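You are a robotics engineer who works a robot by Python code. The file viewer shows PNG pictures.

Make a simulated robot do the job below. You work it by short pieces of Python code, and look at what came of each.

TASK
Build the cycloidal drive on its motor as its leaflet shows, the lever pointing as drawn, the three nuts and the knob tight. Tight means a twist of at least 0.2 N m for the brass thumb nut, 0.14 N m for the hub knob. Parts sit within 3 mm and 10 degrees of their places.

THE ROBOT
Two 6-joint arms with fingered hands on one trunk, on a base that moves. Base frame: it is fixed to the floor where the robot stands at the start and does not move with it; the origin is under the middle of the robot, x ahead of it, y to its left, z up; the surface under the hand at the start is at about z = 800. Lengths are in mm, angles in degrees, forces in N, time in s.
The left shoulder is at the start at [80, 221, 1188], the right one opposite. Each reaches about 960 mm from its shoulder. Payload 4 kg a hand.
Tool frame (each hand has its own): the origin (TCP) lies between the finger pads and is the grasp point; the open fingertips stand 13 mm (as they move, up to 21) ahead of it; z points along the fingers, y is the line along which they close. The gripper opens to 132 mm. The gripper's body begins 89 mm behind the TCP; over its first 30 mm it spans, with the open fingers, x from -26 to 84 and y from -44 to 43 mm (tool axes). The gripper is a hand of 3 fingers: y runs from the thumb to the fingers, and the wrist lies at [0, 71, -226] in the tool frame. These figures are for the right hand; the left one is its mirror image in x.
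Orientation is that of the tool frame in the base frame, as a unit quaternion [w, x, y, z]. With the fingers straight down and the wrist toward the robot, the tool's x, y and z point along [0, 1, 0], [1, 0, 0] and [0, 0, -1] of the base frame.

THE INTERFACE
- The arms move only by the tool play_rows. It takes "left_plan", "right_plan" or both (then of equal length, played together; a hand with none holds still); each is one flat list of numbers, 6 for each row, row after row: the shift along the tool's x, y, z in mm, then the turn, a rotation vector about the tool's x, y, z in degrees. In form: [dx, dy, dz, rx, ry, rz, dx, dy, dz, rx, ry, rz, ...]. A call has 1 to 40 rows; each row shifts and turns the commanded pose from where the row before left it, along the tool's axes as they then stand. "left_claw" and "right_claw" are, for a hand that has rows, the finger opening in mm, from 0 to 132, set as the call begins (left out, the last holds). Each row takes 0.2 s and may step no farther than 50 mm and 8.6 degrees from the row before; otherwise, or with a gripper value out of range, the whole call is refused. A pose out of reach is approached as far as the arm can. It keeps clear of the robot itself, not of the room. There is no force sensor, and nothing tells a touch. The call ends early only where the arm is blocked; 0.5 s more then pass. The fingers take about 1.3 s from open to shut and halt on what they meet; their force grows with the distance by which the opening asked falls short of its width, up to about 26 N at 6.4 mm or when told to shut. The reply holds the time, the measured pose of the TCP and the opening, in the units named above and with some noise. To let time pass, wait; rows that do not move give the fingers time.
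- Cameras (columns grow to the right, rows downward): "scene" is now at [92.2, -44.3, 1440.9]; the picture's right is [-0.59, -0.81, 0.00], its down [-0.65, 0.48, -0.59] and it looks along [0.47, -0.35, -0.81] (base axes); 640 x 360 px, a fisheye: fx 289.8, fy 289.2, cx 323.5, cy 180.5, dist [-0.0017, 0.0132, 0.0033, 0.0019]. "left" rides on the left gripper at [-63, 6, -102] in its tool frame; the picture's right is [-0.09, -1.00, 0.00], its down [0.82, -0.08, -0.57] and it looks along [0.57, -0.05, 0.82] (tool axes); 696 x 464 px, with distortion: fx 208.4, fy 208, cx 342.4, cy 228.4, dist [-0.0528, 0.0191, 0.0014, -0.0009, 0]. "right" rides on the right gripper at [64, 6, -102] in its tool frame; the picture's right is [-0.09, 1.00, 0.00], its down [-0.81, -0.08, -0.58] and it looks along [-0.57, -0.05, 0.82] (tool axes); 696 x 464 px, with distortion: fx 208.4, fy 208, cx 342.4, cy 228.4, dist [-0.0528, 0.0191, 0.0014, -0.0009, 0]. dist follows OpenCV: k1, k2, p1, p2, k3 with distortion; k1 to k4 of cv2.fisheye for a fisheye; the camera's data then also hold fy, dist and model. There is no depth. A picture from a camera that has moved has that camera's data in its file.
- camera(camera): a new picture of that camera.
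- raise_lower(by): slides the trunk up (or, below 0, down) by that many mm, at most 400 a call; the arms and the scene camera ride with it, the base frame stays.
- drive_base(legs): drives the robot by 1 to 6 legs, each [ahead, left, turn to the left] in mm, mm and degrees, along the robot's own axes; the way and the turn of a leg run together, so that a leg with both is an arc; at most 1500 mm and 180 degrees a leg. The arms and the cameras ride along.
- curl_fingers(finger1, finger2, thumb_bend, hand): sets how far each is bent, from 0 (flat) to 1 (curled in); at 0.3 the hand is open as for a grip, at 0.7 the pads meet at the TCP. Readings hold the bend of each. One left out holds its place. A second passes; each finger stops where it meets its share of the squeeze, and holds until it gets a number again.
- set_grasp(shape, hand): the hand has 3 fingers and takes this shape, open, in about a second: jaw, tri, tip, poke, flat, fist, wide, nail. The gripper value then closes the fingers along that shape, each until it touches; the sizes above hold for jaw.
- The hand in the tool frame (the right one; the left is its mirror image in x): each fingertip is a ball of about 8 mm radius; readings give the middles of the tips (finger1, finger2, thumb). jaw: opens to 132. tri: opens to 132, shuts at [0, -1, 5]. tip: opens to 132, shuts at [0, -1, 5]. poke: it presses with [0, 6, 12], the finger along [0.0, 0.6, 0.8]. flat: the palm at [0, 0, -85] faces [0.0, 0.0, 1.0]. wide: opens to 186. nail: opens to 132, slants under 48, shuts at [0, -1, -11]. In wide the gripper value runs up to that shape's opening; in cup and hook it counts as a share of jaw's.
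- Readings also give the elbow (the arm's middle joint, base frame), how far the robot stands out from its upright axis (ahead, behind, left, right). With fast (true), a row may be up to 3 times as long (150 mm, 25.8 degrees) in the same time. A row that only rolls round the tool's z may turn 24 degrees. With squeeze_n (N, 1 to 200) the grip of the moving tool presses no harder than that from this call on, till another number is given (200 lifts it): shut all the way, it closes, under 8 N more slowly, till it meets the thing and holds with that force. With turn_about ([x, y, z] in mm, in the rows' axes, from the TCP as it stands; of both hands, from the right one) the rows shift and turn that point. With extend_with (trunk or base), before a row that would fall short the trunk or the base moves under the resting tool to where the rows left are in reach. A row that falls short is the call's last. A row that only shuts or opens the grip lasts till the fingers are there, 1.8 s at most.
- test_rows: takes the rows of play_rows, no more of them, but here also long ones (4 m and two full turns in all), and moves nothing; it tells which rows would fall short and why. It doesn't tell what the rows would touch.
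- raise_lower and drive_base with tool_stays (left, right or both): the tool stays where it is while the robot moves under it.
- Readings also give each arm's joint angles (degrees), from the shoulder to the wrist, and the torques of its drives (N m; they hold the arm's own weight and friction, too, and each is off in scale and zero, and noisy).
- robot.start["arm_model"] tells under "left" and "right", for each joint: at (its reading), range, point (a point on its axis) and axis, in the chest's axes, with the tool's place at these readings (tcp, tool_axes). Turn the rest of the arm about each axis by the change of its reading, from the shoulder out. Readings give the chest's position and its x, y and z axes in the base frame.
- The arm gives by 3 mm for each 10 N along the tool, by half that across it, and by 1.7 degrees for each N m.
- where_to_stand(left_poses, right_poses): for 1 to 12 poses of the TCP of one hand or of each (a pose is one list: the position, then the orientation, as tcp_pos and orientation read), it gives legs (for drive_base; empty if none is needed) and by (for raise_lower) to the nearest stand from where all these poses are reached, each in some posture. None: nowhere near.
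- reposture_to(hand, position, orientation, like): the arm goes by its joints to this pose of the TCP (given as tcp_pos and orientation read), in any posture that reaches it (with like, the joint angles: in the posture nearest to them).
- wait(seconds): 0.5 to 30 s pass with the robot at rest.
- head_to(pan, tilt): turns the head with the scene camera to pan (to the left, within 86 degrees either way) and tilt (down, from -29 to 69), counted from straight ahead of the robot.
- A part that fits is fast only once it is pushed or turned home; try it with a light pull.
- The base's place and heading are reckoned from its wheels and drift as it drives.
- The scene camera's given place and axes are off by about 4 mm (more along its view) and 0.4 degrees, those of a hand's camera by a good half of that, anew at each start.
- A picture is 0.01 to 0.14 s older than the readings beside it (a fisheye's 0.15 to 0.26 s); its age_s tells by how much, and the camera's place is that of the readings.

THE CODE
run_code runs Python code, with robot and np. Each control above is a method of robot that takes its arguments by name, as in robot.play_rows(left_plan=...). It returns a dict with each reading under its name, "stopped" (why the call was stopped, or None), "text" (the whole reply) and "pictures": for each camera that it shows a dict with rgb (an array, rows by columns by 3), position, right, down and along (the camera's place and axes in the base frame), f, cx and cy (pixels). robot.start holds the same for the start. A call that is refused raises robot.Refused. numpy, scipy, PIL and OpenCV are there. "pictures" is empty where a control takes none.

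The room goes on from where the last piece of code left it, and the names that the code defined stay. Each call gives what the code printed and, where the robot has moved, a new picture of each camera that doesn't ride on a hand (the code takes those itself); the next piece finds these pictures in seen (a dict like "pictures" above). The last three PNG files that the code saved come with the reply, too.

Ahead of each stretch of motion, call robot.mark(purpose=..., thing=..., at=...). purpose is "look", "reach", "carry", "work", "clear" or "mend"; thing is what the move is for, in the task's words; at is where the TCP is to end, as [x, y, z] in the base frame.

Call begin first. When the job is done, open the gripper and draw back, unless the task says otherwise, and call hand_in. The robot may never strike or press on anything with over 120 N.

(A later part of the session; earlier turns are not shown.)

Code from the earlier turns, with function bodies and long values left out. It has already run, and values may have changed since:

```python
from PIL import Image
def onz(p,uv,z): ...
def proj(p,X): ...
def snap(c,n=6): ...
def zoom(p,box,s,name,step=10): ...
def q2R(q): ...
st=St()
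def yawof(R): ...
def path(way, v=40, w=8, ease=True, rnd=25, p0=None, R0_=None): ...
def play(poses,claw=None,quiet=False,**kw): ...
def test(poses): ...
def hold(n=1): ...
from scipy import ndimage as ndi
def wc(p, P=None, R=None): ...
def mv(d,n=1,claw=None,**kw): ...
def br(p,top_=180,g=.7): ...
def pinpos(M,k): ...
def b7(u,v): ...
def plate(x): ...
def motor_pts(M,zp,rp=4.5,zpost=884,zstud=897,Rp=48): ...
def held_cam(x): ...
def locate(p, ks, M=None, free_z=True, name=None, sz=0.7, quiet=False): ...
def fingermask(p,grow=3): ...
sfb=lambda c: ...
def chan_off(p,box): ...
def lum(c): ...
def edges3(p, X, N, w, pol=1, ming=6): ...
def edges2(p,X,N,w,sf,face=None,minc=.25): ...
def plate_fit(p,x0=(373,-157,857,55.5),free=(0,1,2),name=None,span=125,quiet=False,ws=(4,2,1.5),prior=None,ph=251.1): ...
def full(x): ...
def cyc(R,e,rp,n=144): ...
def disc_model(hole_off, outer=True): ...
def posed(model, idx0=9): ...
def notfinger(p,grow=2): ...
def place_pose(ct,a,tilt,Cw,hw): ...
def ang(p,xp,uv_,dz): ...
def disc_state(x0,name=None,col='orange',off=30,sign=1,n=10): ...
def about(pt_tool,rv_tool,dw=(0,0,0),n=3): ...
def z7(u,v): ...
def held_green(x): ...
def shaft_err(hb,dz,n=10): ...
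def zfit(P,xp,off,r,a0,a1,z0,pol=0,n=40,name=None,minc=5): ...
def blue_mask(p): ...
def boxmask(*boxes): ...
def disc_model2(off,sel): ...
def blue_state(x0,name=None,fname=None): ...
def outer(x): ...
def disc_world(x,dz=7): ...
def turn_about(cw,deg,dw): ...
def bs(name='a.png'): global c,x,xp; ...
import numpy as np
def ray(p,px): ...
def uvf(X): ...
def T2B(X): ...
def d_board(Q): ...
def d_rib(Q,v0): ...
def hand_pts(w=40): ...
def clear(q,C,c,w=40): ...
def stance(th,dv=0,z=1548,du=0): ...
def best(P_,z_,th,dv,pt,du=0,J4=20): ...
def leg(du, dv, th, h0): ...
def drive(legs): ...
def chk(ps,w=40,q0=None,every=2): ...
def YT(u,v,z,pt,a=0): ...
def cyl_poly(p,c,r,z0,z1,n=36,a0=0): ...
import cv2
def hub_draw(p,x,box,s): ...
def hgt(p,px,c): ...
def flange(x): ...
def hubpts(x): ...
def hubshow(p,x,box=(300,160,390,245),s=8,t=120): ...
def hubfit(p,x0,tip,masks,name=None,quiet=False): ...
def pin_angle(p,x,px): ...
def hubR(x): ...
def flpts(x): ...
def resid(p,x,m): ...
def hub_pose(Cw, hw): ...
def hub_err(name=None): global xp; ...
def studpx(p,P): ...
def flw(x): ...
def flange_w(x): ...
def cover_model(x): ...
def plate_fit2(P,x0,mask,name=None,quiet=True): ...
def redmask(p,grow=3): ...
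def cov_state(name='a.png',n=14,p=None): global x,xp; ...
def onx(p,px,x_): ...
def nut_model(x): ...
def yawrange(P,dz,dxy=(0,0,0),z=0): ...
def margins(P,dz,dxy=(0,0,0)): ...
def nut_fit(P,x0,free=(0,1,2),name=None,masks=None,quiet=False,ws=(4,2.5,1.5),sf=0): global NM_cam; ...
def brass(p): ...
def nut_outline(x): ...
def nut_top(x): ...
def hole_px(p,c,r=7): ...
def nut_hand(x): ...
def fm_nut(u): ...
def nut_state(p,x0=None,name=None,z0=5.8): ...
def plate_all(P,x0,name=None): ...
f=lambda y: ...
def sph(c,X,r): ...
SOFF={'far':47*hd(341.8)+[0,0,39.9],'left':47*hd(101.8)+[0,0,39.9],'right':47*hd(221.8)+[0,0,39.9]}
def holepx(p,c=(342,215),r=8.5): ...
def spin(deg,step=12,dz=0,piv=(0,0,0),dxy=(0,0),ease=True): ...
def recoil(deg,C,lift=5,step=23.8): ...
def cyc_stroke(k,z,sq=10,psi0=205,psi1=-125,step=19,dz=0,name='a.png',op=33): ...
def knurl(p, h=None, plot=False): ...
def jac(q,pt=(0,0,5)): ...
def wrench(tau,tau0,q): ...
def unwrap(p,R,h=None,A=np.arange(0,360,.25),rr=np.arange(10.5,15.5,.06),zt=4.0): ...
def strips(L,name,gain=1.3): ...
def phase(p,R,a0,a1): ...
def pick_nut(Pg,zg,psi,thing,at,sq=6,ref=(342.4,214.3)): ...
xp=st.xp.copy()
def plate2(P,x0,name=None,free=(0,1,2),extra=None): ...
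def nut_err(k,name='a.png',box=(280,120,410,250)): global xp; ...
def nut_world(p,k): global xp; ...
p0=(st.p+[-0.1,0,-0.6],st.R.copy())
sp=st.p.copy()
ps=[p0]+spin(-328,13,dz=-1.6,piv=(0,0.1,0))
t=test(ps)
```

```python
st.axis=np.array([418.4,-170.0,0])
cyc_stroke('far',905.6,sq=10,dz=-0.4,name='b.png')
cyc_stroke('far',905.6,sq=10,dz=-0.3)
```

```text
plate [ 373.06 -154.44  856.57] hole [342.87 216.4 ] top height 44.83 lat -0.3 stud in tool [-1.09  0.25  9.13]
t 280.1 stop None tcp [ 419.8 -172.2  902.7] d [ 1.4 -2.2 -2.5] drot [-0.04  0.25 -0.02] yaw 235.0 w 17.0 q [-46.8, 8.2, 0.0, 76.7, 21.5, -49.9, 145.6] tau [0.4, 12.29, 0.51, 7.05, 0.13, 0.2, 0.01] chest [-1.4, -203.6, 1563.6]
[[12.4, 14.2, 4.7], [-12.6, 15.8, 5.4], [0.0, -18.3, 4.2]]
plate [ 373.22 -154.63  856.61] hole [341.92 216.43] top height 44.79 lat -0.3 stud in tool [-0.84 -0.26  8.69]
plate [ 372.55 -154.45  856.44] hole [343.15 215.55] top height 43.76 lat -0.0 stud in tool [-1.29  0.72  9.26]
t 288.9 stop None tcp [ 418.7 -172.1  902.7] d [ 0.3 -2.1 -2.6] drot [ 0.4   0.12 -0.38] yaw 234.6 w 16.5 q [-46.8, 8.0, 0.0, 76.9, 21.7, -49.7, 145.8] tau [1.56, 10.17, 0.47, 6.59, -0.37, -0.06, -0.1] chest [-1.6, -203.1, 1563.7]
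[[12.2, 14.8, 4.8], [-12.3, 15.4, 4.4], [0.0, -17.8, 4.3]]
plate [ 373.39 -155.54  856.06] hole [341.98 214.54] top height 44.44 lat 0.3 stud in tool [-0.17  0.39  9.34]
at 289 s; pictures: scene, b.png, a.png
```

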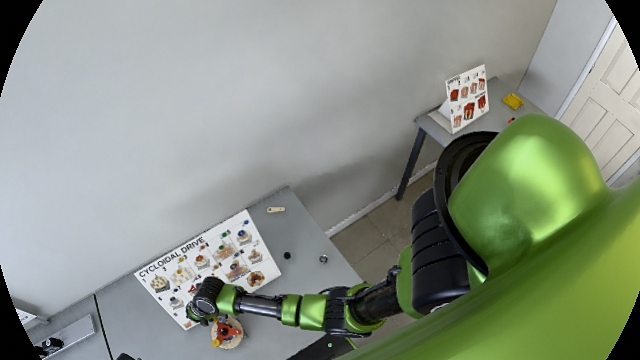

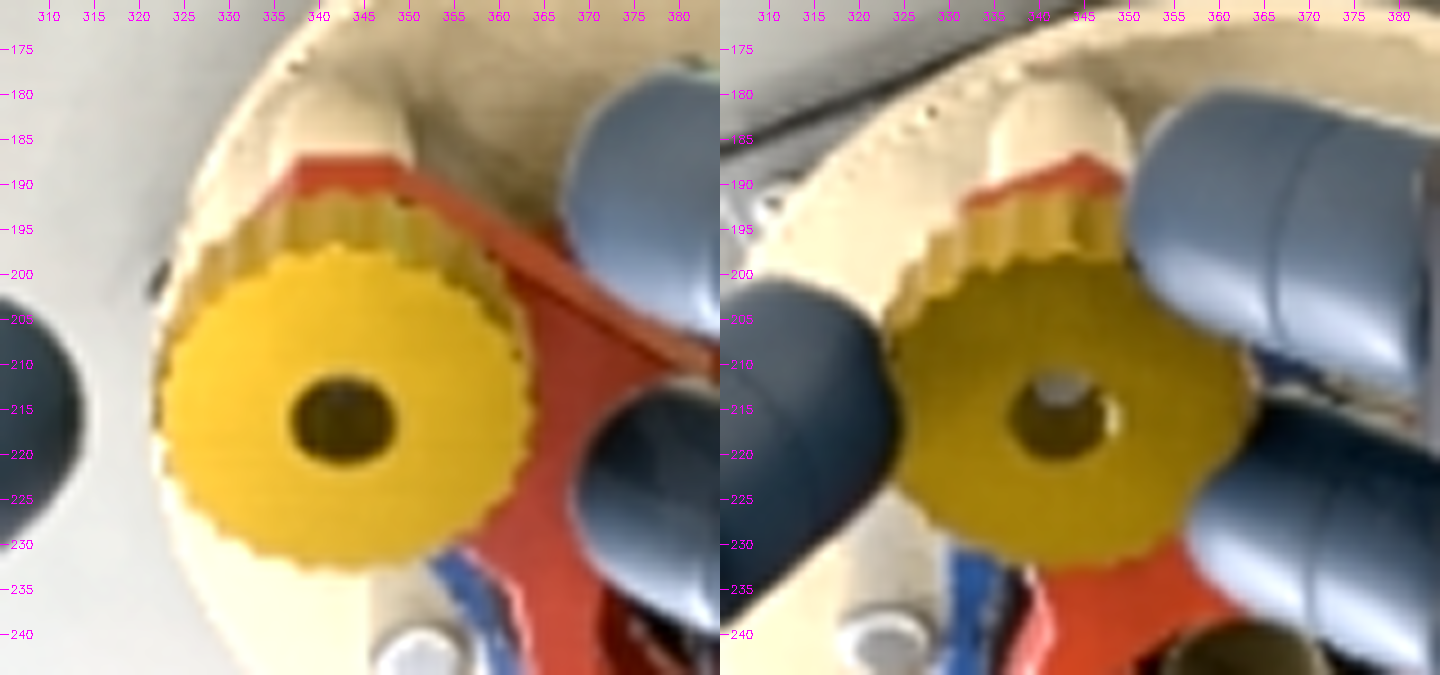

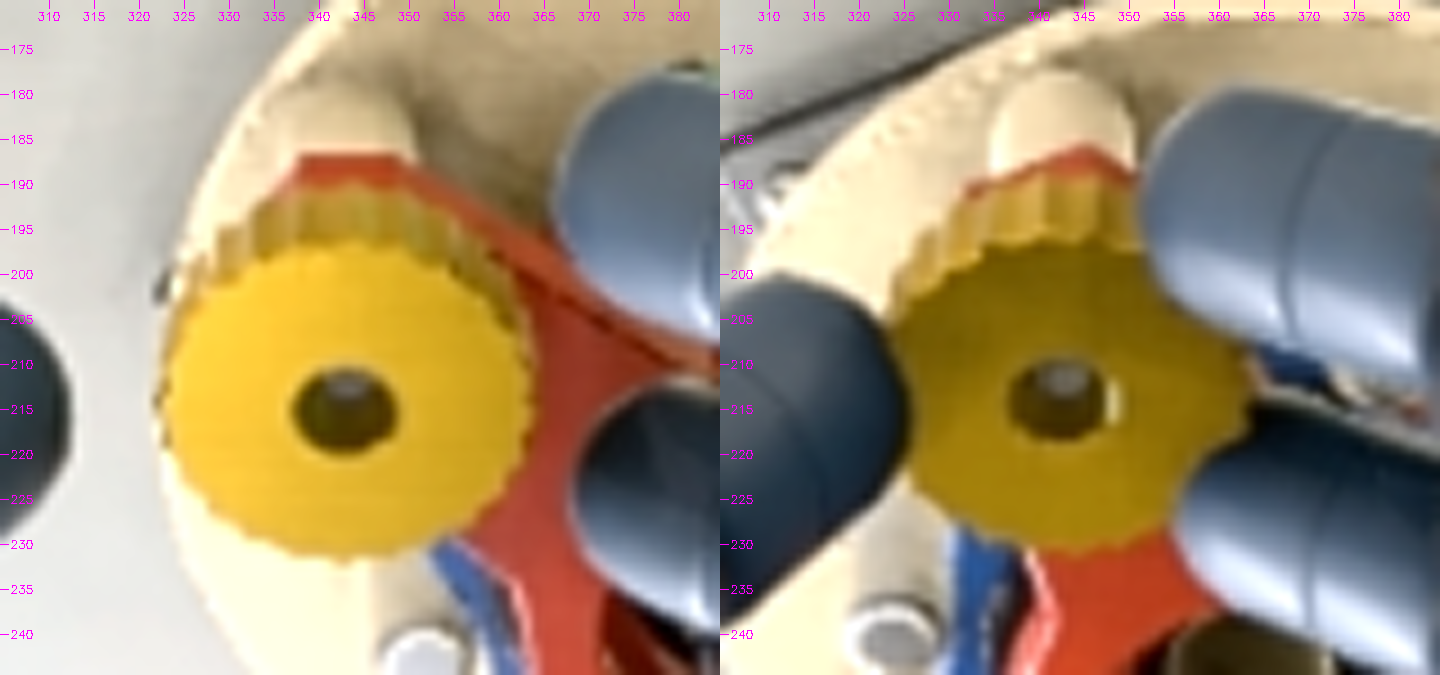

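```python
for l in st.log[-42:]:
    print(l['t'], l['right_tcp_pos'], round(yawof(q2R(l['right_orientation']))), l['right_width'], l.get('right_fingertips'))
p=snap('right',20)
Image.fromarray(np.hstack([zoom(br(q,150,.8),(325,190,360,235),18,None,step=5) for q in (st.pre,p)])).save('a.png')
```

```text
172.5 [384.8, -161.1, 905.2] 161 62.0 [[11.8, 40.1, 6.2], [-11.6, 39.4, 5.1], [0.1, -38.5, 3.8]]
173.6 [384.0, -161.5, 904.1] 161 82.4 [[11.8, 48.7, 7.0], [-11.7, 48.4, 4.1], [-0.4, -50.2, 4.1]]
174.5 [384.1, -162.2, 919.5] 161 82.4 [[11.8, 48.7, 7.0], [-11.7, 48.4, 4.1], [-0.4, -50.2, 4.1]]
175.8 [365.4, -233.5, 935.1] 156 82.4 [[11.8, 48.7, 7.0], [-11.7, 48.4, 4.1], [-0.4, -50.2, 4.1]]
179.3 [368.8, -603.8, 840.4] 133 39.0 [[12.4, 26.0, 4.7], [-11.2, 26.6, 5.0], [0.1, -28.9, 3.3]]
180.7 [370.7, -602.9, 814.9] 133 39.1 [[12.4, 26.0, 4.7], [-11.2, 26.6, 5.0], [0.1, -28.9, 3.3]]
181.9 [370.4, -602.9, 815.0] 133 19.6 [[12.3, 17.4, 4.8], [-11.7, 17.1, 5.2], [0.0, -20.3, 4.5]]
183.1 [372.4, -605.7, 835.3] 133 19.5 [[12.3, 15.9, 5.1], [-12.4, 16.0, 4.5], [0.0, -17.6, 3.1]]
187.0 [366.8, -111.2, 938.6] 191 19.4 [[12.3, 15.9, 5.1], [-12.4, 16.0, 4.5], [0.0, -17.6, 3.1]]
188.3 [364.8, -112.2, 909.4] 191 18.9 [[12.3, 15.9, 5.1], [-12.4, 16.0, 4.5], [0.1, -19.4, 4.2]]
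189.3 [365.9, -112.2, 906.9] 191 18.9 [[12.3, 15.9, 5.1], [-12.4, 16.0, 4.5], [0.1, -19.4, 4.2]]
190.1 [365.0, -111.8, 904.9] 191 18.4 [[11.4, 15.1, 4.7], [-12.4, 16.0, 4.5], [0.1, -19.4, 4.2]]
193.4 [365.3, -111.8, 904.2] 41 19.1 [[11.4, 15.1, 4.7], [-11.5, 15.3, 5.4], [0.1, -19.4, 4.2]]
196.4 [365.0, -111.3, 903.2] 237 19.4 [[11.4, 15.1, 4.7], [-11.5, 15.3, 5.4], [0.1, -19.4, 4.2]]
199.8 [367.5, -112.9, 901.9] 192 34.8 [[12.0, 24.3, 4.9], [-11.8, 24.1, 4.6], [0.6, -25.8, 3.3]]
205.1 [366.9, -110.1, 902.0] 238 19.9 [[10.9, 15.1, 4.8], [-12.1, 15.8, 4.6], [0.4, -17.8, 2.4]]
209.0 [366.3, -111.7, 903.6] 205 33.5 [[11.8, 23.6, 4.9], [-11.7, 23.9, 4.5], [-0.3, -25.9, 3.7]]
214.2 [366.6, -113.0, 901.5] 235 18.8 [[11.8, 13.2, 4.6], [-12.0, 14.9, 5.1], [-0.6, -18.8, 3.4]]
218.0 [364.8, -111.4, 904.6] 205 33.6 [[11.6, 23.9, 4.5], [-11.8, 23.7, 5.1], [-0.3, -26.4, 3.4]]
223.5 [366.6, -111.0, 901.2] 235 19.2 [[12.3, 15.3, 4.4], [-12.7, 16.2, 3.9], [0.0, -17.3, 3.2]]
227.4 [364.9, -112.4, 903.6] 205 34.1 [[12.2, 23.4, 4.7], [-12.0, 25.4, 5.4], [-0.1, -25.7, 3.7]]
232.6 [368.5, -113.4, 902.1] 235 19.9 [[12.7, 10.9, 4.1], [-12.9, 15.7, 5.2], [-0.1, -19.1, 3.0]]
234.1 [365.9, -111.1, 902.7] 235 34.3 [[12.5, 27.1, 5.1], [-12.0, 25.5, 5.5], [0.6, -26.1, 3.5]]
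236.5 [365.9, -111.0, 899.4] 52 34.5 [[12.5, 27.1, 5.1], [-12.0, 25.5, 5.5], [0.6, -26.1, 3.5]]
238.0 [364.1, -111.8, 899.1] 51 16.6 [[11.4, 14.6, 5.0], [-11.9, 14.0, 4.7], [0.1, -18.1, 3.3]]
238.7 [364.3, -112.0, 898.9] 46 17.0 [[11.4, 14.6, 5.0], [-11.9, 14.0, 4.7], [0.1, -18.1, 3.3]]
239.4 [365.5, -110.4, 899.5] 40 17.2 [[12.0, 13.9, 4.8], [-12.0, 14.9, 5.0], [0.1, -18.1, 3.3]]
240.2 [363.8, -109.8, 898.0] 20 17.1 [[12.5, 12.3, 4.6], [-12.0, 14.9, 5.0], [0.2, -16.8, 3.4]]
241.5 [364.9, -111.7, 900.2] 20 36.4 [[12.1, 26.2, 5.2], [-12.4, 26.5, 5.1], [0.5, -27.6, 4.2]]
247.1 [483.0, -672.6, 838.5] 132 38.2 [[12.3, 26.7, 5.3], [-12.4, 26.6, 6.0], [0.5, -27.6, 4.2]]
248.5 [482.7, -671.6, 814.0] 132 38.3 [[12.3, 26.7, 5.3], [-12.2, 27.1, 5.0], [0.5, -27.6, 4.2]]
249.3 [482.9, -671.7, 814.0] 132 22.9 [[12.0, 20.3, 5.5], [-12.3, 18.4, 4.6], [0.4, -19.7, 4.7]]
250.3 [480.7, -671.2, 834.6] 132 18.3 [[11.6, 17.4, 5.7], [-11.6, 18.3, 5.8], [-0.5, -17.1, 4.5]]
255.0 [419.5, -172.0, 910.4] 203 17.9 [[11.0, 15.6, 5.4], [-12.1, 16.1, 5.4], [-0.9, -17.8, 4.0]]
255.9 [420.8, -172.6, 906.6] 203 17.9 [[12.4, 16.3, 4.3], [-12.3, 17.0, 7.3], [-0.9, -17.8, 4.0]]
262.0 [419.6, -170.7, 903.9] 234 17.8 [[12.4, 16.3, 4.3], [-11.7, 16.1, 5.1], [-0.9, -17.8, 4.0]]
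265.8 [418.8, -172.5, 903.1] 205 33.7 [[12.3, 23.9, 5.0], [-11.0, 25.0, 4.5], [1.1, -25.5, 3.3]]
271.2 [418.6, -171.6, 902.2] 234 18.5 [[12.1, 14.2, 4.6], [-12.0, 14.7, 5.1], [0.9, -18.3, 3.8]]
274.9 [420.8, -172.3, 903.9] 205 32.1 [[12.5, 24.1, 5.1], [-12.4, 24.5, 4.5], [-0.6, -25.2, 3.0]]
280.1 [419.8, -172.2, 902.7] 235 17.0 [[12.4, 14.2, 4.7], [-12.6, 15.8, 5.4], [0.0, -18.3, 4.2]]
283.9 [419.8, -173.4, 903.9] 205 32.5 [[12.0, 24.5, 5.4], [-11.9, 24.1, 4.6], [-0.1, -26.1, 4.4]]
288.9 [418.7, -172.1, 902.7] 235 16.5 [[12.2, 14.8, 4.8], [-12.3, 15.4, 4.4], [0.0, -17.8, 4.3]]
at 289 s; pictures: a.png
```

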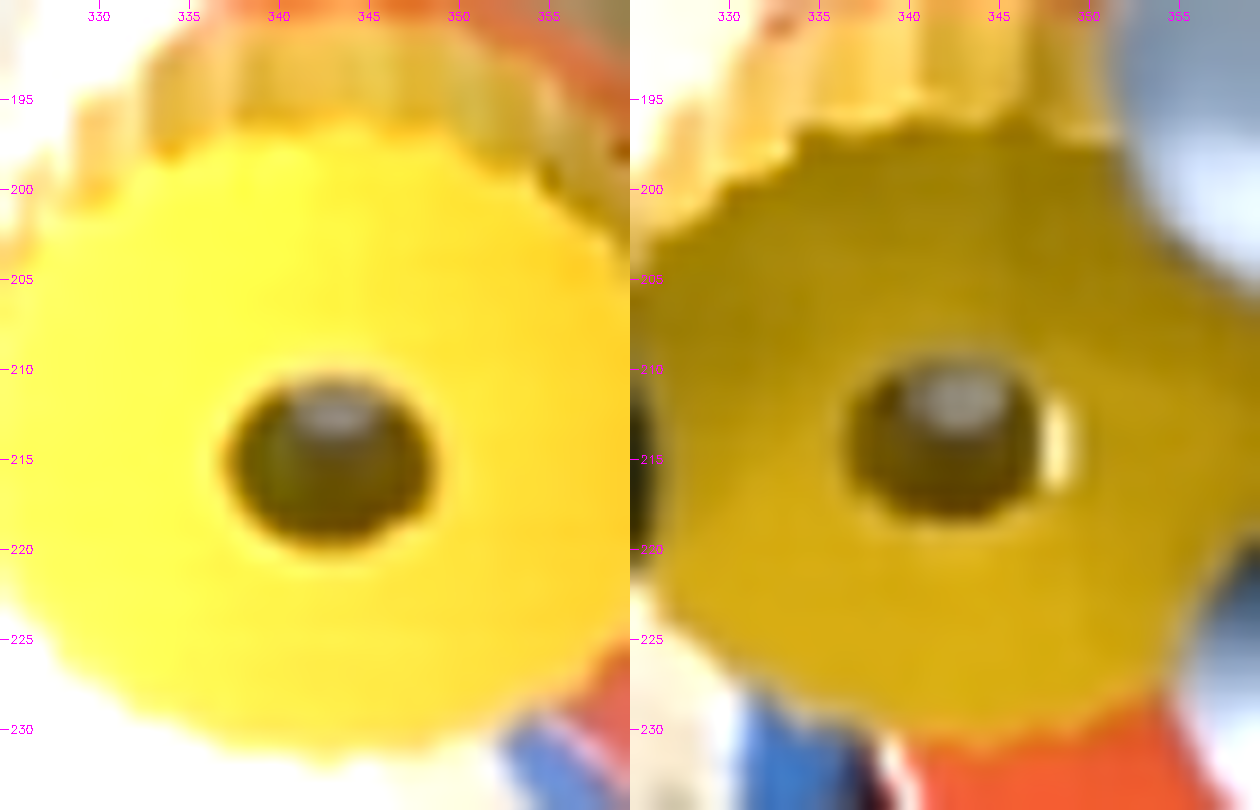

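```python
st.axis=np.array([418.1,-170.0,0])
cyc_stroke('far',904.9,sq=14,dz=-0.3)
```

```text
plate [ 373.18 -155.25  855.8 ] hole [342.72 214.39] top height 44.1 lat -0.4 stud in tool [-0.18  0.21  9.2 ]
t 297.7 stop None tcp [ 424.6 -174.4  909.1] d [ 6.5 -4.4  4.5] drot [ 0.16 -0.65  0.09] yaw 235.1 w 16.0 q [-46.7, 8.1, 0.0, 77.7, 21.2, -50.3, 145.4] tau [-4.55, 3.55, 0.61, 1.58, 1.83, -1.37, 1.05] chest [-1.2, -205.1, 1563.4]
[[11.8, 4.5, 1.9], [-11.9, 17.1, 4.1], [-0.5, -10.5, 1.4]]
plate [ 368.26 -152.77  850.83] hole [337.96 215.34] top height 41.17 lat 3.9 stud in tool [-5.71  0.89 13.87]
at 298 s; pictures: scene, a.png
```

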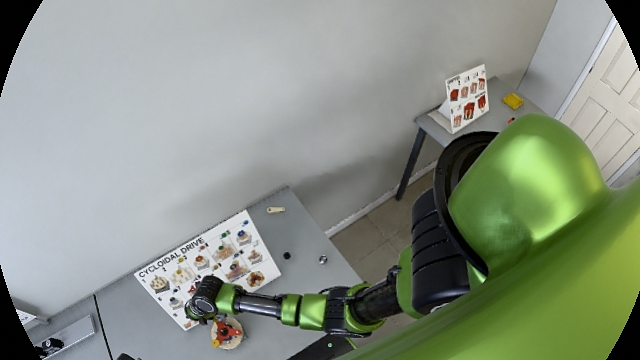

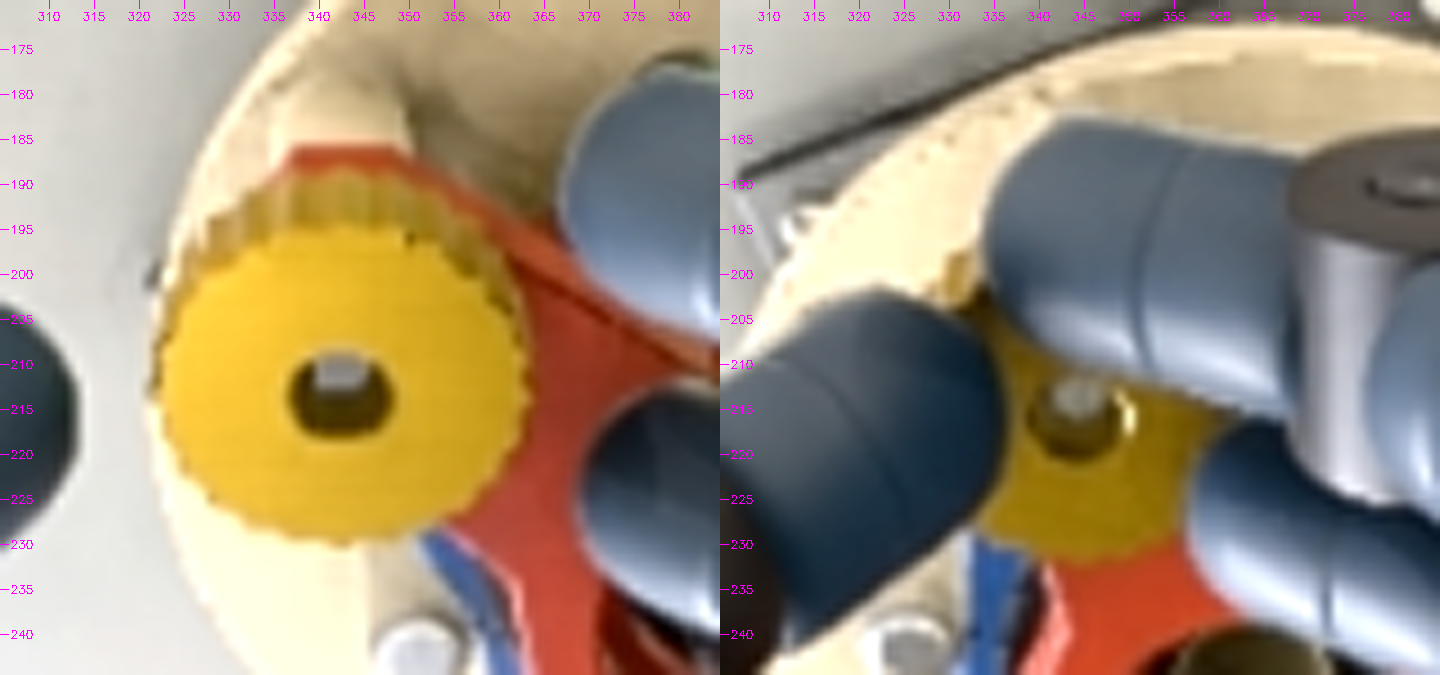

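```python
robot.mark(purpose='mend',thing='brass thumb nut',at=[418.1,-170.0,907.0])
play([(st.p+[0,0,3],st.R),(st.p+[0,0,6],st.R)],claw=34)
C=np.r_[st.axis[:2],st.p[2]]
ps=spin(197,22,ease=True)
ps=ps+[(np.r_[st.axis[:2],906.0],ps[-1][1])]
t=test(ps); print(t[:200])
if 'every row' in t:
    play(ps); print(st.r['right_fingertips'])
    p=snap('right',16); xq=nut_world(p,'far'); st.last=p
    zoom(br(p,200,.9),(290,160,400,260),10,'a.png',step=5)
```

```text
t 298.7 stop None tcp [ 418.9 -172.8  909. ] d [ 0.8 -2.8 -1.6] drot [-0.07 -0.22 -0.28] yaw 234.7 w 37.4 q [-46.9, 7.7, 0.0, 78.4, 20.9, -50.7, 146.2] tau [0.87, 12.13, 0.39, 6.28, 0.28, 0.38, -0.02] chest [-3.6, -204.5, 1562.3]
every row is in reach
right fingertips at the last pose, as now bent (base frame): [[416.0, -144.0, 900.0], [439.0, -153.0, 900.0], [411.0, -199.0, 901.0]]
t 301.4 stop None tcp [ 419.4 -173.1  905.1] d [ 1.3 -3.1 -0.9] drot [-0.13 -0.1  -0.42] yaw 71.6 w 35.3 q [-55.2, 32.3, 0.0, 40.9, -22.2, -106.8, -33.9] tau [0.15, 17.58, 0.38, 5.05, -0.21, -0.6, 0.03] chest [-1.9, -204.1, 1562.9]
[[11.5, 24.5, 5.1], [-12.2, 24.6, 5.0], [-0.1, -26.5, 3.7]]
plate [ 371.75 -155.55  854.94] hole [339.38 219.76] top height 54.66 lat 0.4 stud in tool [ 1.55 -0.74 11.16]
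at 301 s; pictures: scene, a.png
```

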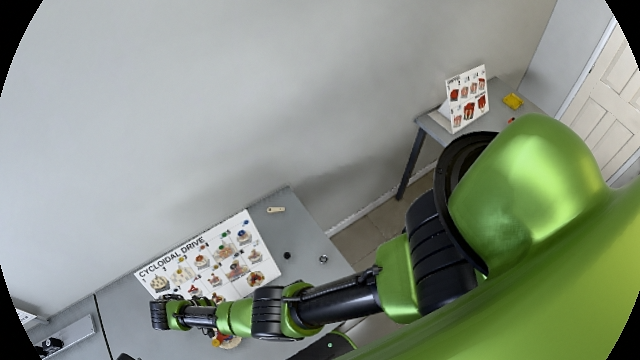

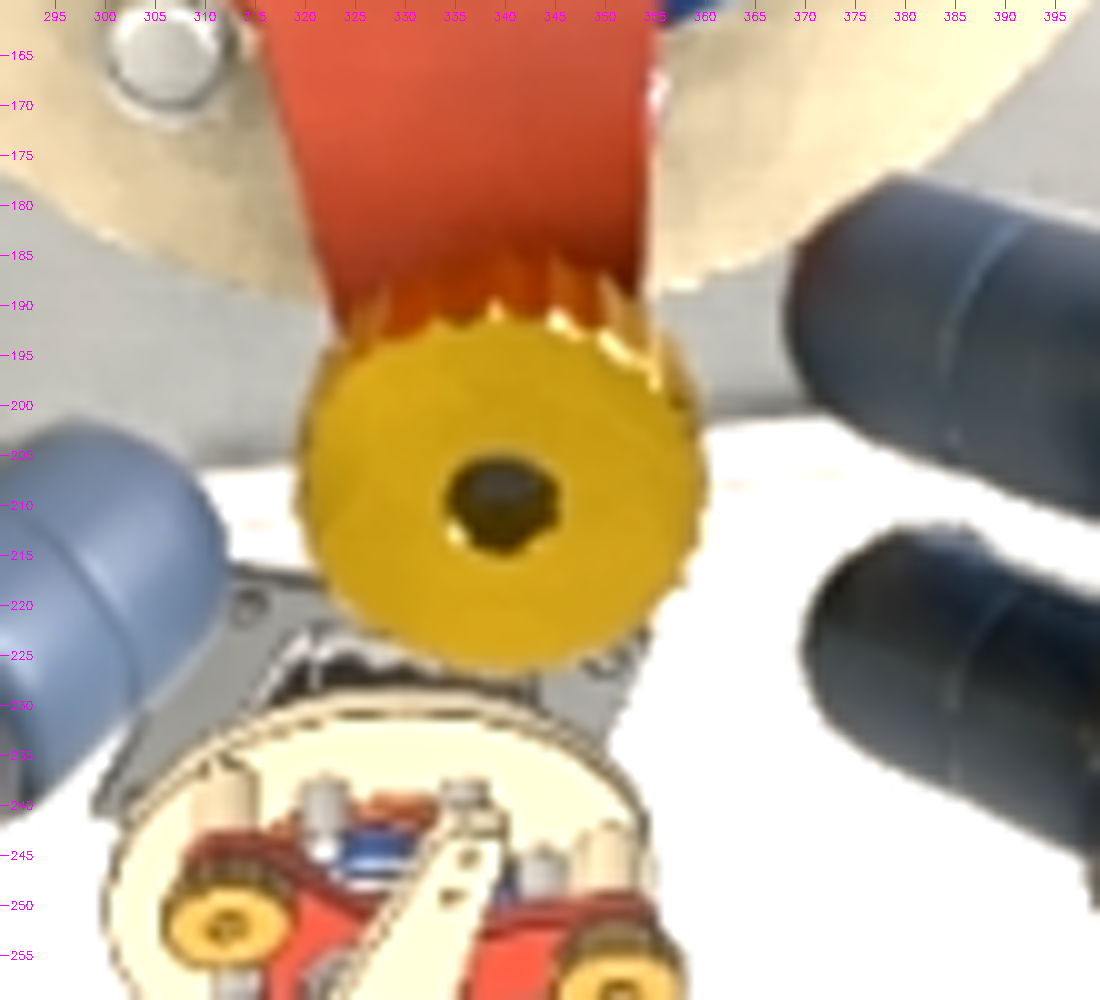

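```python
p=snap('right',30); P=wc(p); xq=plate2(P,xp,name='b.png'); print(xq)
h=holepx(p,(339.7,209.8)); print(h,hgt(P,h,xq[:3]+SOFF['far']), hgt(P,h,xq[:3]+SOFF['far'])[0]-xq[2])
print('stud top px',proj(P,xq[:3]+SOFF['far']), 'left', proj(P,xq[:3]+SOFF['left']))
u=proj(P,(xq[:3]+SOFF['left'])[None])[0].round().astype(int)
Image.fromarray(np.hstack([zoom(br(p,130,.8),(325,195,355,225),20,None,step=5),zoom(br(p,200,.8),(u[0]-15,u[1]-15,u[0]+15,u[1]+15),20,None,step=5)])).save('a.png')
Image.fromarray(cv2.resize(br(p,220,.9)['rgb'],None,fx=2,fy=2,interpolation=cv2.INTER_CUBIC)).save('c.png')
```

```text
[ 371.75 -155.55  854.94   55.  ]
[339.78 209.87] (np.float64(898.4), 0.3) 43.4598973962203
stud top px [340.35 207.06] left [418.04  59.15]
at 301 s; pictures: b.png, a.png, c.png
```

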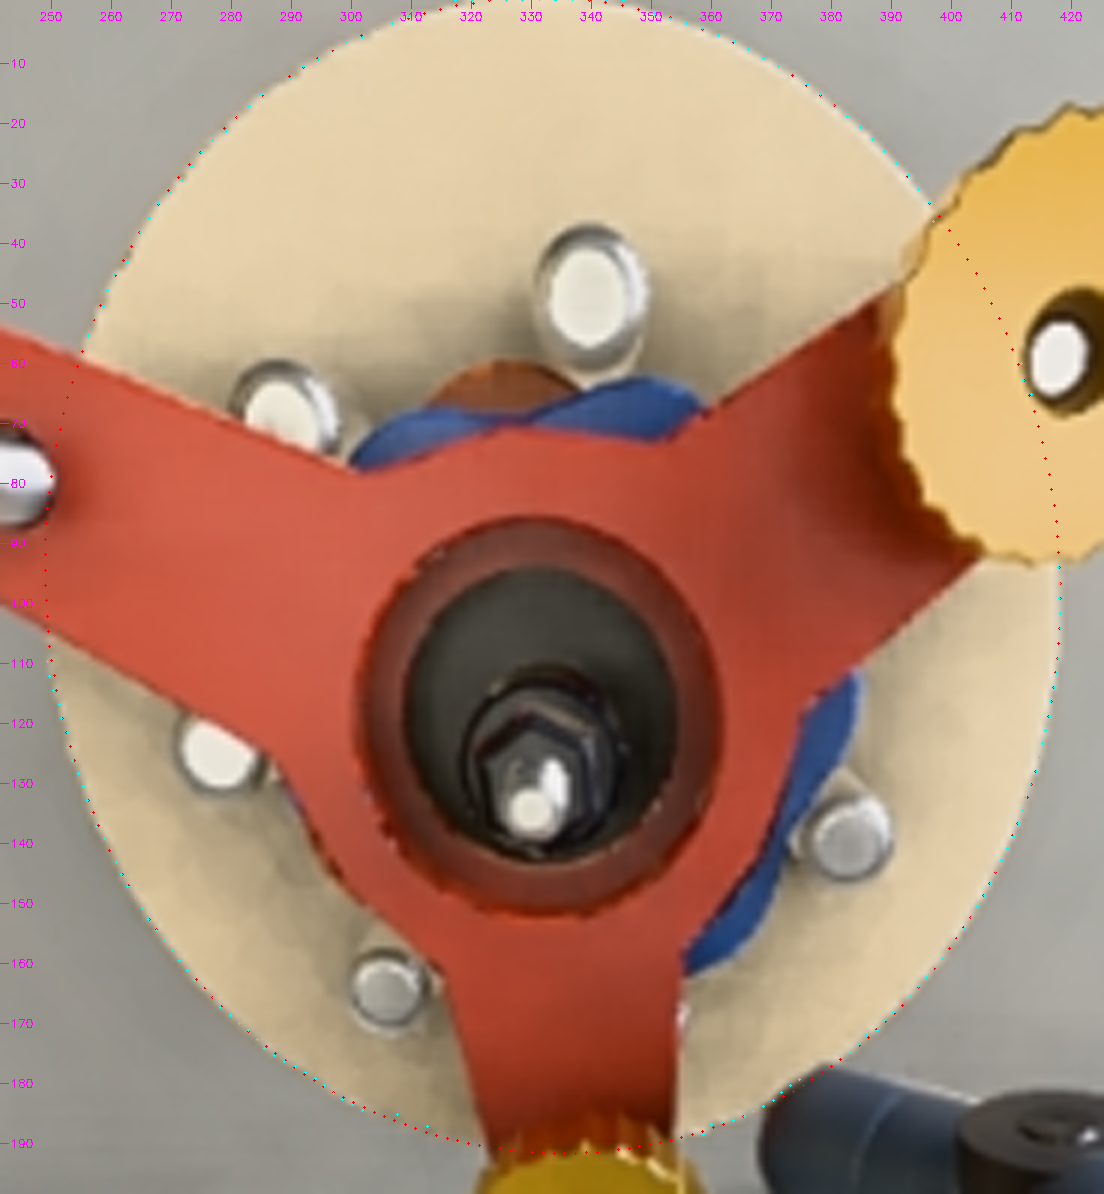

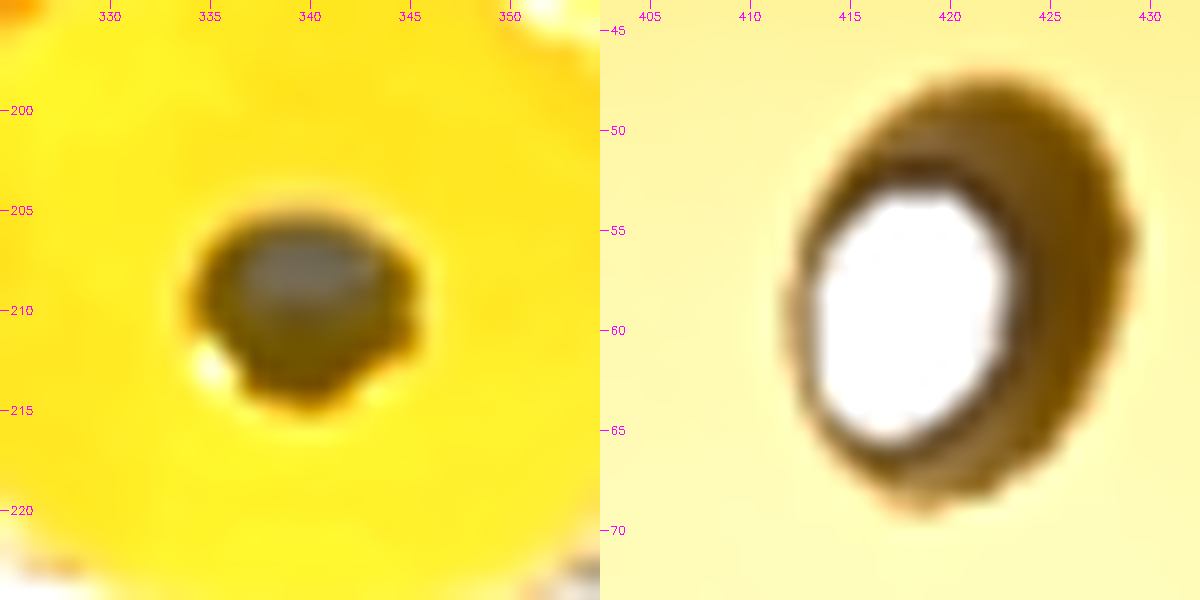

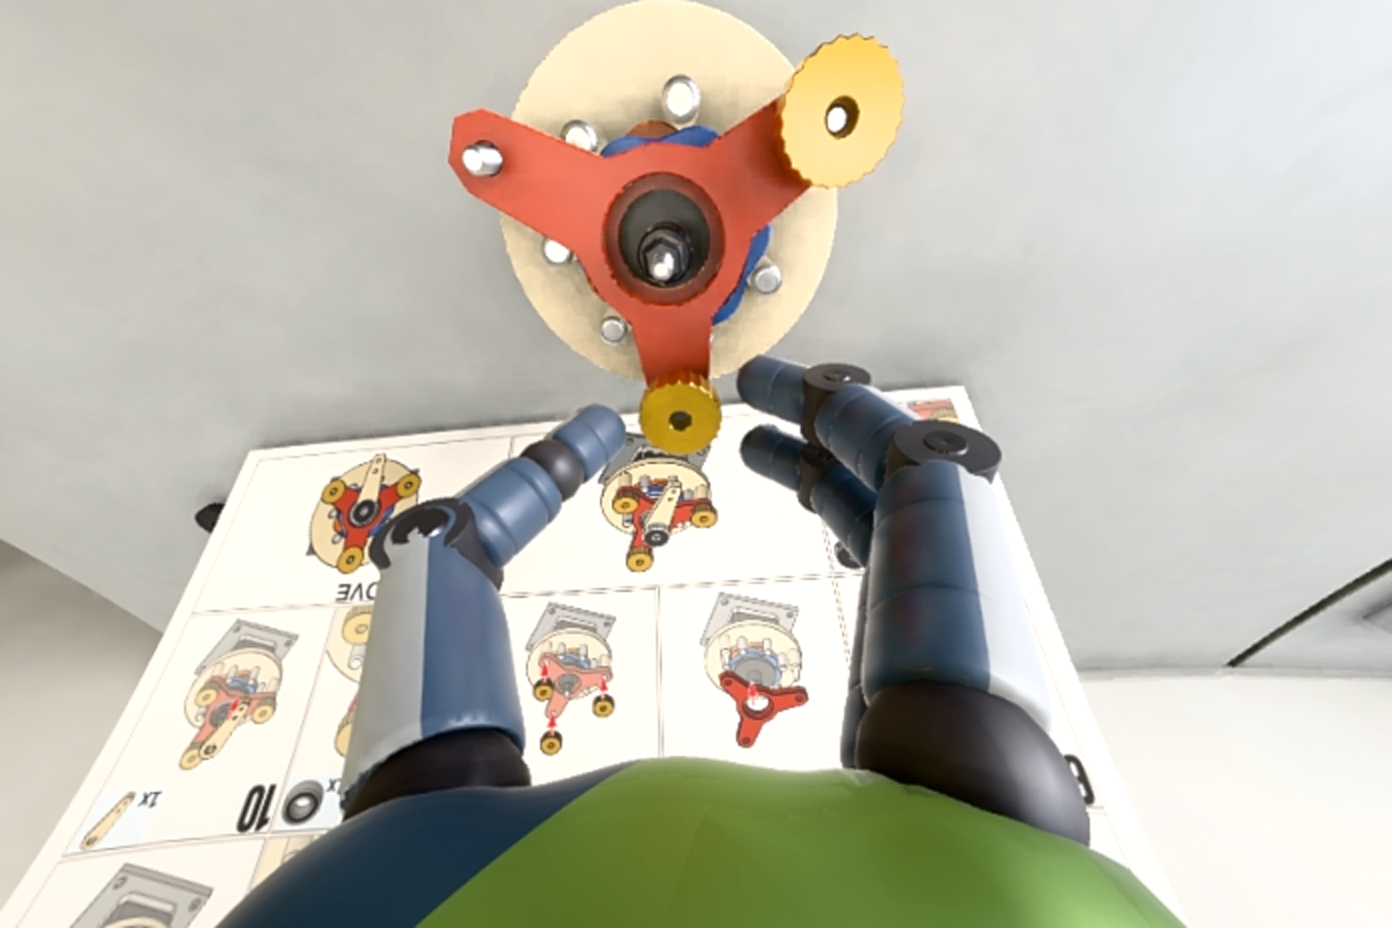

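```python
def depth_in_hole(P,hs,hh,zs):
    X=onz(P,np.array(hs,float),zs); return hgt(P,np.array(hh,float),X)[0]-zs,hgt(P,np.array(hh,float),X)[1]
zs=xq[2]+39.9
print('nut1',depth_in_hole(P,(417.9,59.3),(420.4,58.2),zs), hgt(P,np.array((420.4,58.2)),xq[:3]+SOFF['left'])[0]-xq[2])
print('nut2',depth_in_hole(P,(339.8,207.6),(339.8,209.85),zs))
g=p['rgb'][200:220,333:347].astype(int)
print(g[:,5:9,2].mean(1).round()); print(g[:,5:9,0].mean(1).round())
```

```text
nut1 (np.float64(3.459897396220299), -0.1) 43.159897396220344
nut2 (np.float64(2.85989739622039), -0.0)
[ 9. 11. 11. 15. 30. 30. 13. 25. 32. 27. 12.  3.  0.  0.  0.  8. 28. 18. 15. 14.]
[151. 153. 152. 152. 149. 114.  60.  48.  49.  50.  46.  46.  48.  48.  62. 116. 162. 164. 164. 163.]
at 301 s; pictures: none, as the robot has not moved
```

```python
robot.mark(purpose='work',thing='brass thumb nut',at=[416.6,-170.1,900.2])
play(path([(np.array([416.6,-170.1,900.2]),st.R)],v=3),quiet=True)
pa=snap('right',12); Ra=st.R.copy(); print(holepx(pa,(341,215)))
play(hold(1),claw=0,squeeze_n=22); print(st.r['right_fingertips']); tau0=st.r['right_joint torques']
p0=snap('right',12); R0=st.R.copy(); L=[(pa,Ra),(p0,R0)]
play(spin(-10,5,ease=False)); p1=snap('right',12); L.append((p1,st.R.copy())); print(st.r['right_fingertips'],wrench(st.r['right_joint torques'],tau0,st.q))
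strips(L,'a.png')
Image.fromarray(np.hstack([zoom(br(q,200,.9),(305,170,385,245),9,None,step=5) for q in (p0,p1)])).save('b.png')
```

```text
[340.96 216.69]
t 303.8 stop None tcp [ 419.5 -172.4  899.4] d [ 2.9 -2.3 -0.8] drot [-0.13 -0.1  -0.3 ] yaw 71.7 w 18.2 q [-55.3, 32.7, 0.0, 39.1, -22.2, -105.4, -33.6] tau [0.88, 17.29, 0.39, 4.58, -0.33, -0.64, 0.06] chest [-1.9, -204.1, 1562.8]
[[12.4, 14.8, 4.7], [-12.1, 14.8, 5.1], [0.1, -19.4, 3.6]]
t 304.8 stop None tcp [ 419.1 -172.5  899.1] d [ 2.5 -2.4 -1.1] drot [-0.11  0.03 -0.02] yaw 62.0 w 19.0 q [-54.1, 34.6, 0.0, 35.7, -16.8, -106.7, -25.0] tau [1.73, 17.81, 0.55, 4.33, -0.36, -0.95, 0.08] chest [-1.9, -203.9, 1562.8]
[[11.8, 14.2, 4.8], [-12.1, 14.8, 5.1], [0.4, -18.1, 3.0]] [ 4.35  1.49 -2.   -0.69  1.27 -0.31]
at 305 s; pictures: scene, a.png, b.png
```

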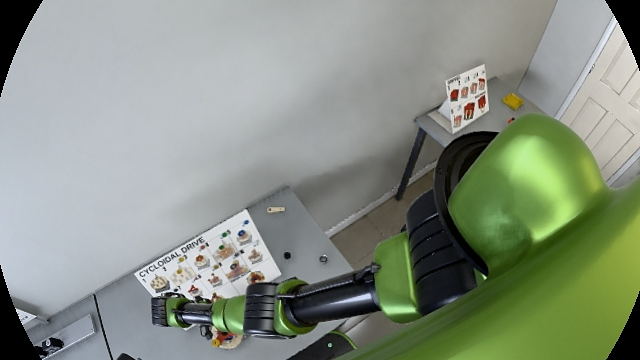

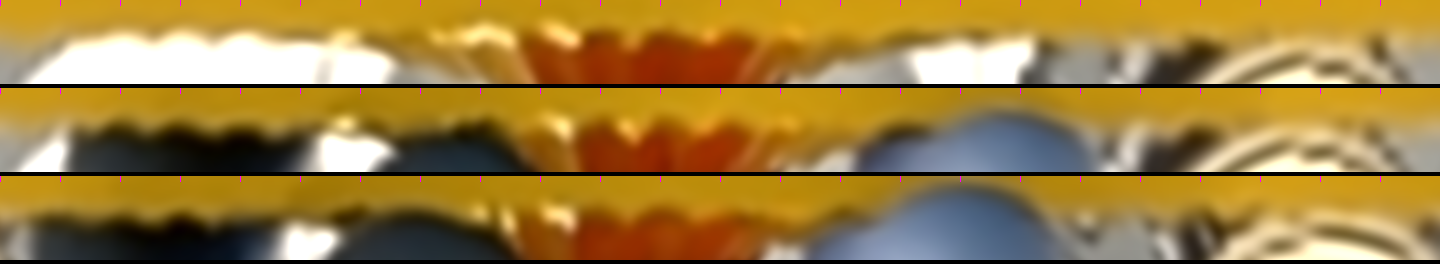

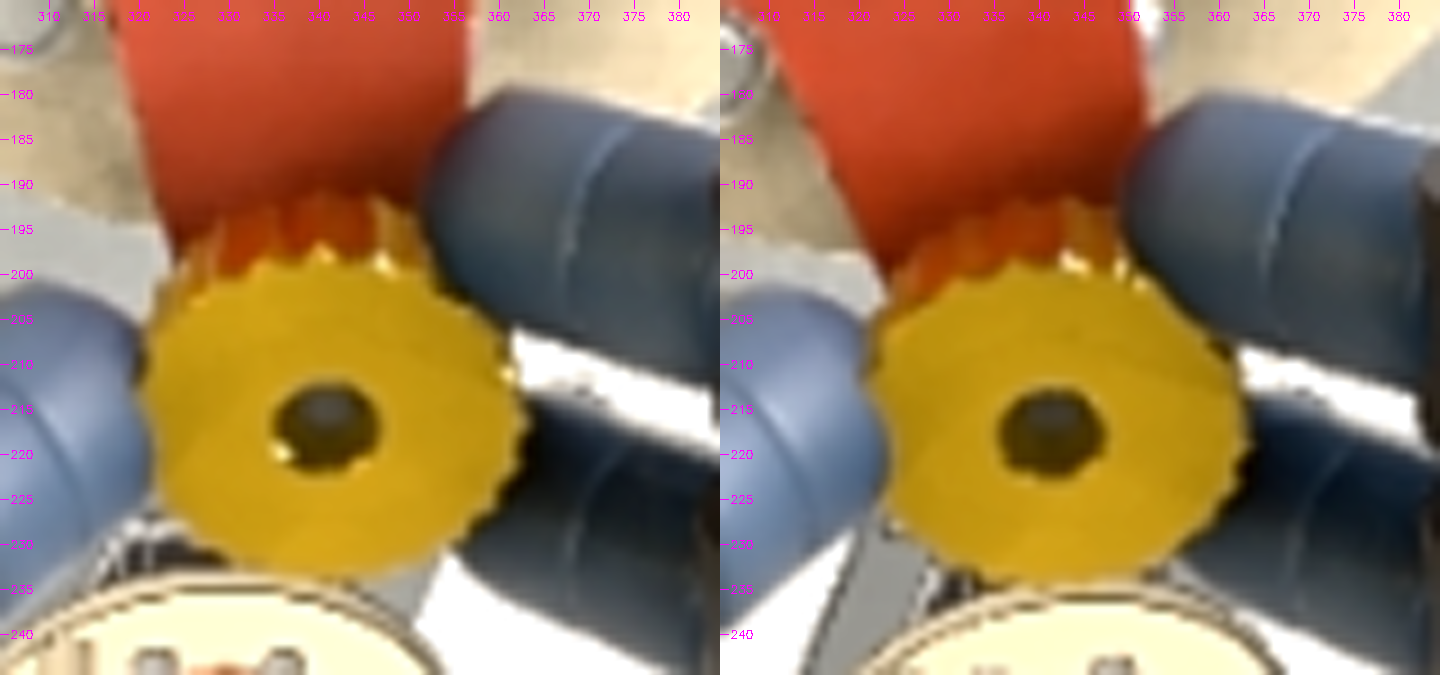

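```python
print([phase(q,R,15,70) for q,R in L])
play(spin(-20,5,ease=False),claw=0,squeeze_n=26); p2=snap('right',12); L.append((p2,st.R.copy())); print(st.r['right_fingertips'],wrench(st.r['right_joint torques'],tau0,st.q))
rs=[robot.camera(camera='right') for i in range(12)]
print([k for k in rs[0].keys()])
print([phase(q,R,a,b) for (q,R),(a,b) in zip(L,[(15,70),(15,70),(10,60),(0,40)])])
strips(L,'a.png')
Image.fromarray(np.hstack([zoom(br(q,200,.9),(305,170,385,245),9,None,step=5) for q in (p1,p2)])).save('b.png')
```

```text
[(np.float64(0.7), np.float64(6.6)), (np.float64(7.4), np.float64(5.6)), (np.float64(8.0), np.float64(5.2))]
t 306.0 stop None tcp [ 417.2 -171.   898.5] d [ 0.6 -0.9 -1.7] drot [-0.01  0.26 -0.16] yaw 41.8 w 18.4 q [-51.7, 37.5, 0.0, 30.2, -5.1, -107.4, -7.7] tau [3.76, 20.17, 0.35, 4.82, -1.11, -0.49, 0.55] chest [-2.8, -202.3, 1562.9]
[[12.9, 10.9, 4.0], [-12.1, 14.8, 5.1], [0.4, -18.1, 3.0]] [ 18.99   6.47 -10.36  -2.56   4.33  -0.49]
['stopped', 'text', 'taken', 'pictures']
[(np.float64(0.7), np.float64(6.6)), (np.float64(7.4), np.float64(5.6)), (np.float64(8.1), np.float64(4.9)), (np.float64(10.2), np.float64(0.5))]
at 306 s; pictures: scene, a.png, b.png
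```

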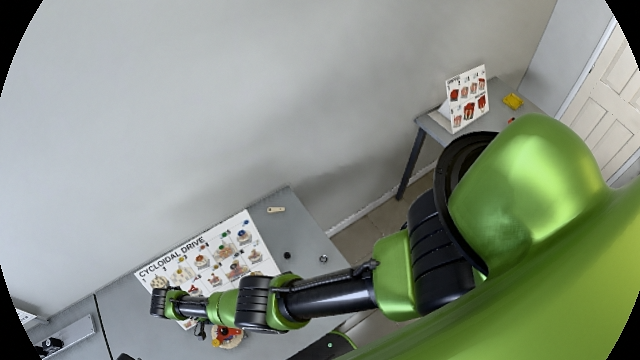

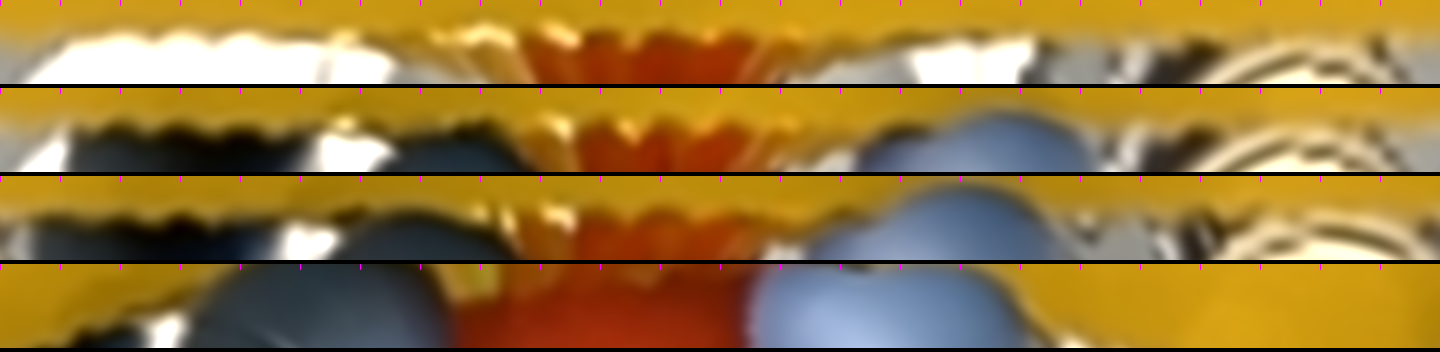

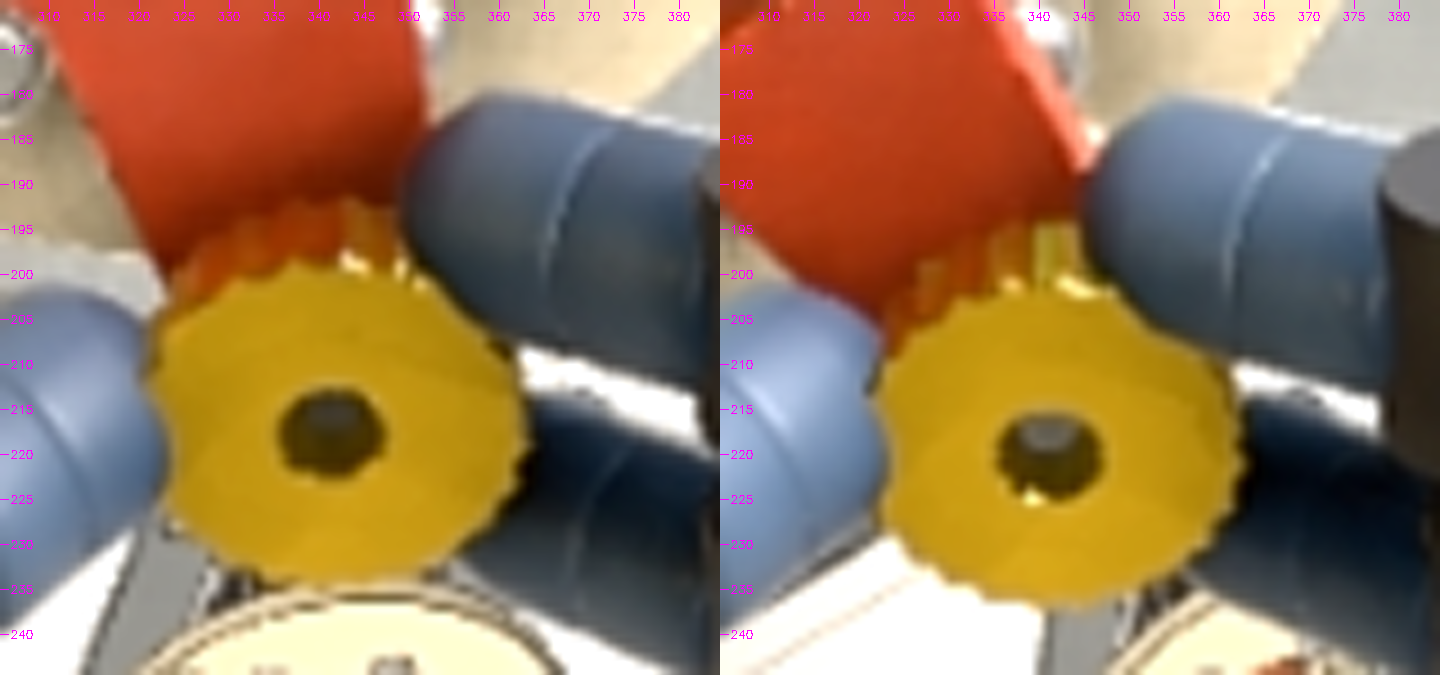

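```python
def holepx2(p,c=(342,216),r=8.5):
    g=ndi.gaussian_filter(p['rgb'][...,0].astype(float),2.5); x0,y0=int(c[0]),int(c[1]); sub=g[y0-9:y0+10,x0-7:x0+8]; j,i=np.unravel_index(sub.argmin(),sub.shape); c=np.array([x0-7+i,y0-9+j],float)
    g=p['rgb'][...,0].astype(float)-p['rgb'][...,2].astype(float)*.8
    for it in range(3):
        yy,xx=np.mgrid[int(c[1])-14:int(c[1])+15,int(c[0])-14:int(c[0])+15]; d=np.hypot(xx-c[0],(yy-c[1])*1.12); G=g[yy,xx]
        bg=np.median(G[(d>r)&(d<r+2.5)]); fg=np.percentile(G[d<4],70); w=np.clip((bg-G)/(bg-fg),0,1)*(d<r); c=np.array([(w*xx).sum(),(w*yy).sum()])/w.sum()
    return c.round(2)
holepx=holepx2
print([holepx(q) for q,R in L])
strips(L,'a.png')
for a,b in [(0,40),(140,190),(270,350)]: print([phase(q,R,a,b) for q,R in L])
```

```text
[array([340.89, 216.36]), array([340.79, 216.76]), array([341.3 , 217.52]), array([341.23, 219.9 ])]
[(np.float64(4.2), np.float64(1.6)), (np.float64(14.8), np.float64(3.0)), (np.float64(6.7), np.float64(3.7)), (np.float64(2.2), np.float64(4.8))]
[(np.float64(8.4), np.float64(5.9)), (np.float64(7.9), np.float64(9.2)), (np.float64(7.8), np.float64(4.0)), (np.float64(4.9), np.float64(3.3))]
[(np.float64(7.7), np.float64(1.4)), (np.float64(10.2), np.float64(1.2)), (np.float64(4.9), np.float64(1.4)), (np.float64(13.7), np.float64(3.5))]
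at 306 s; pictures: a.png
```

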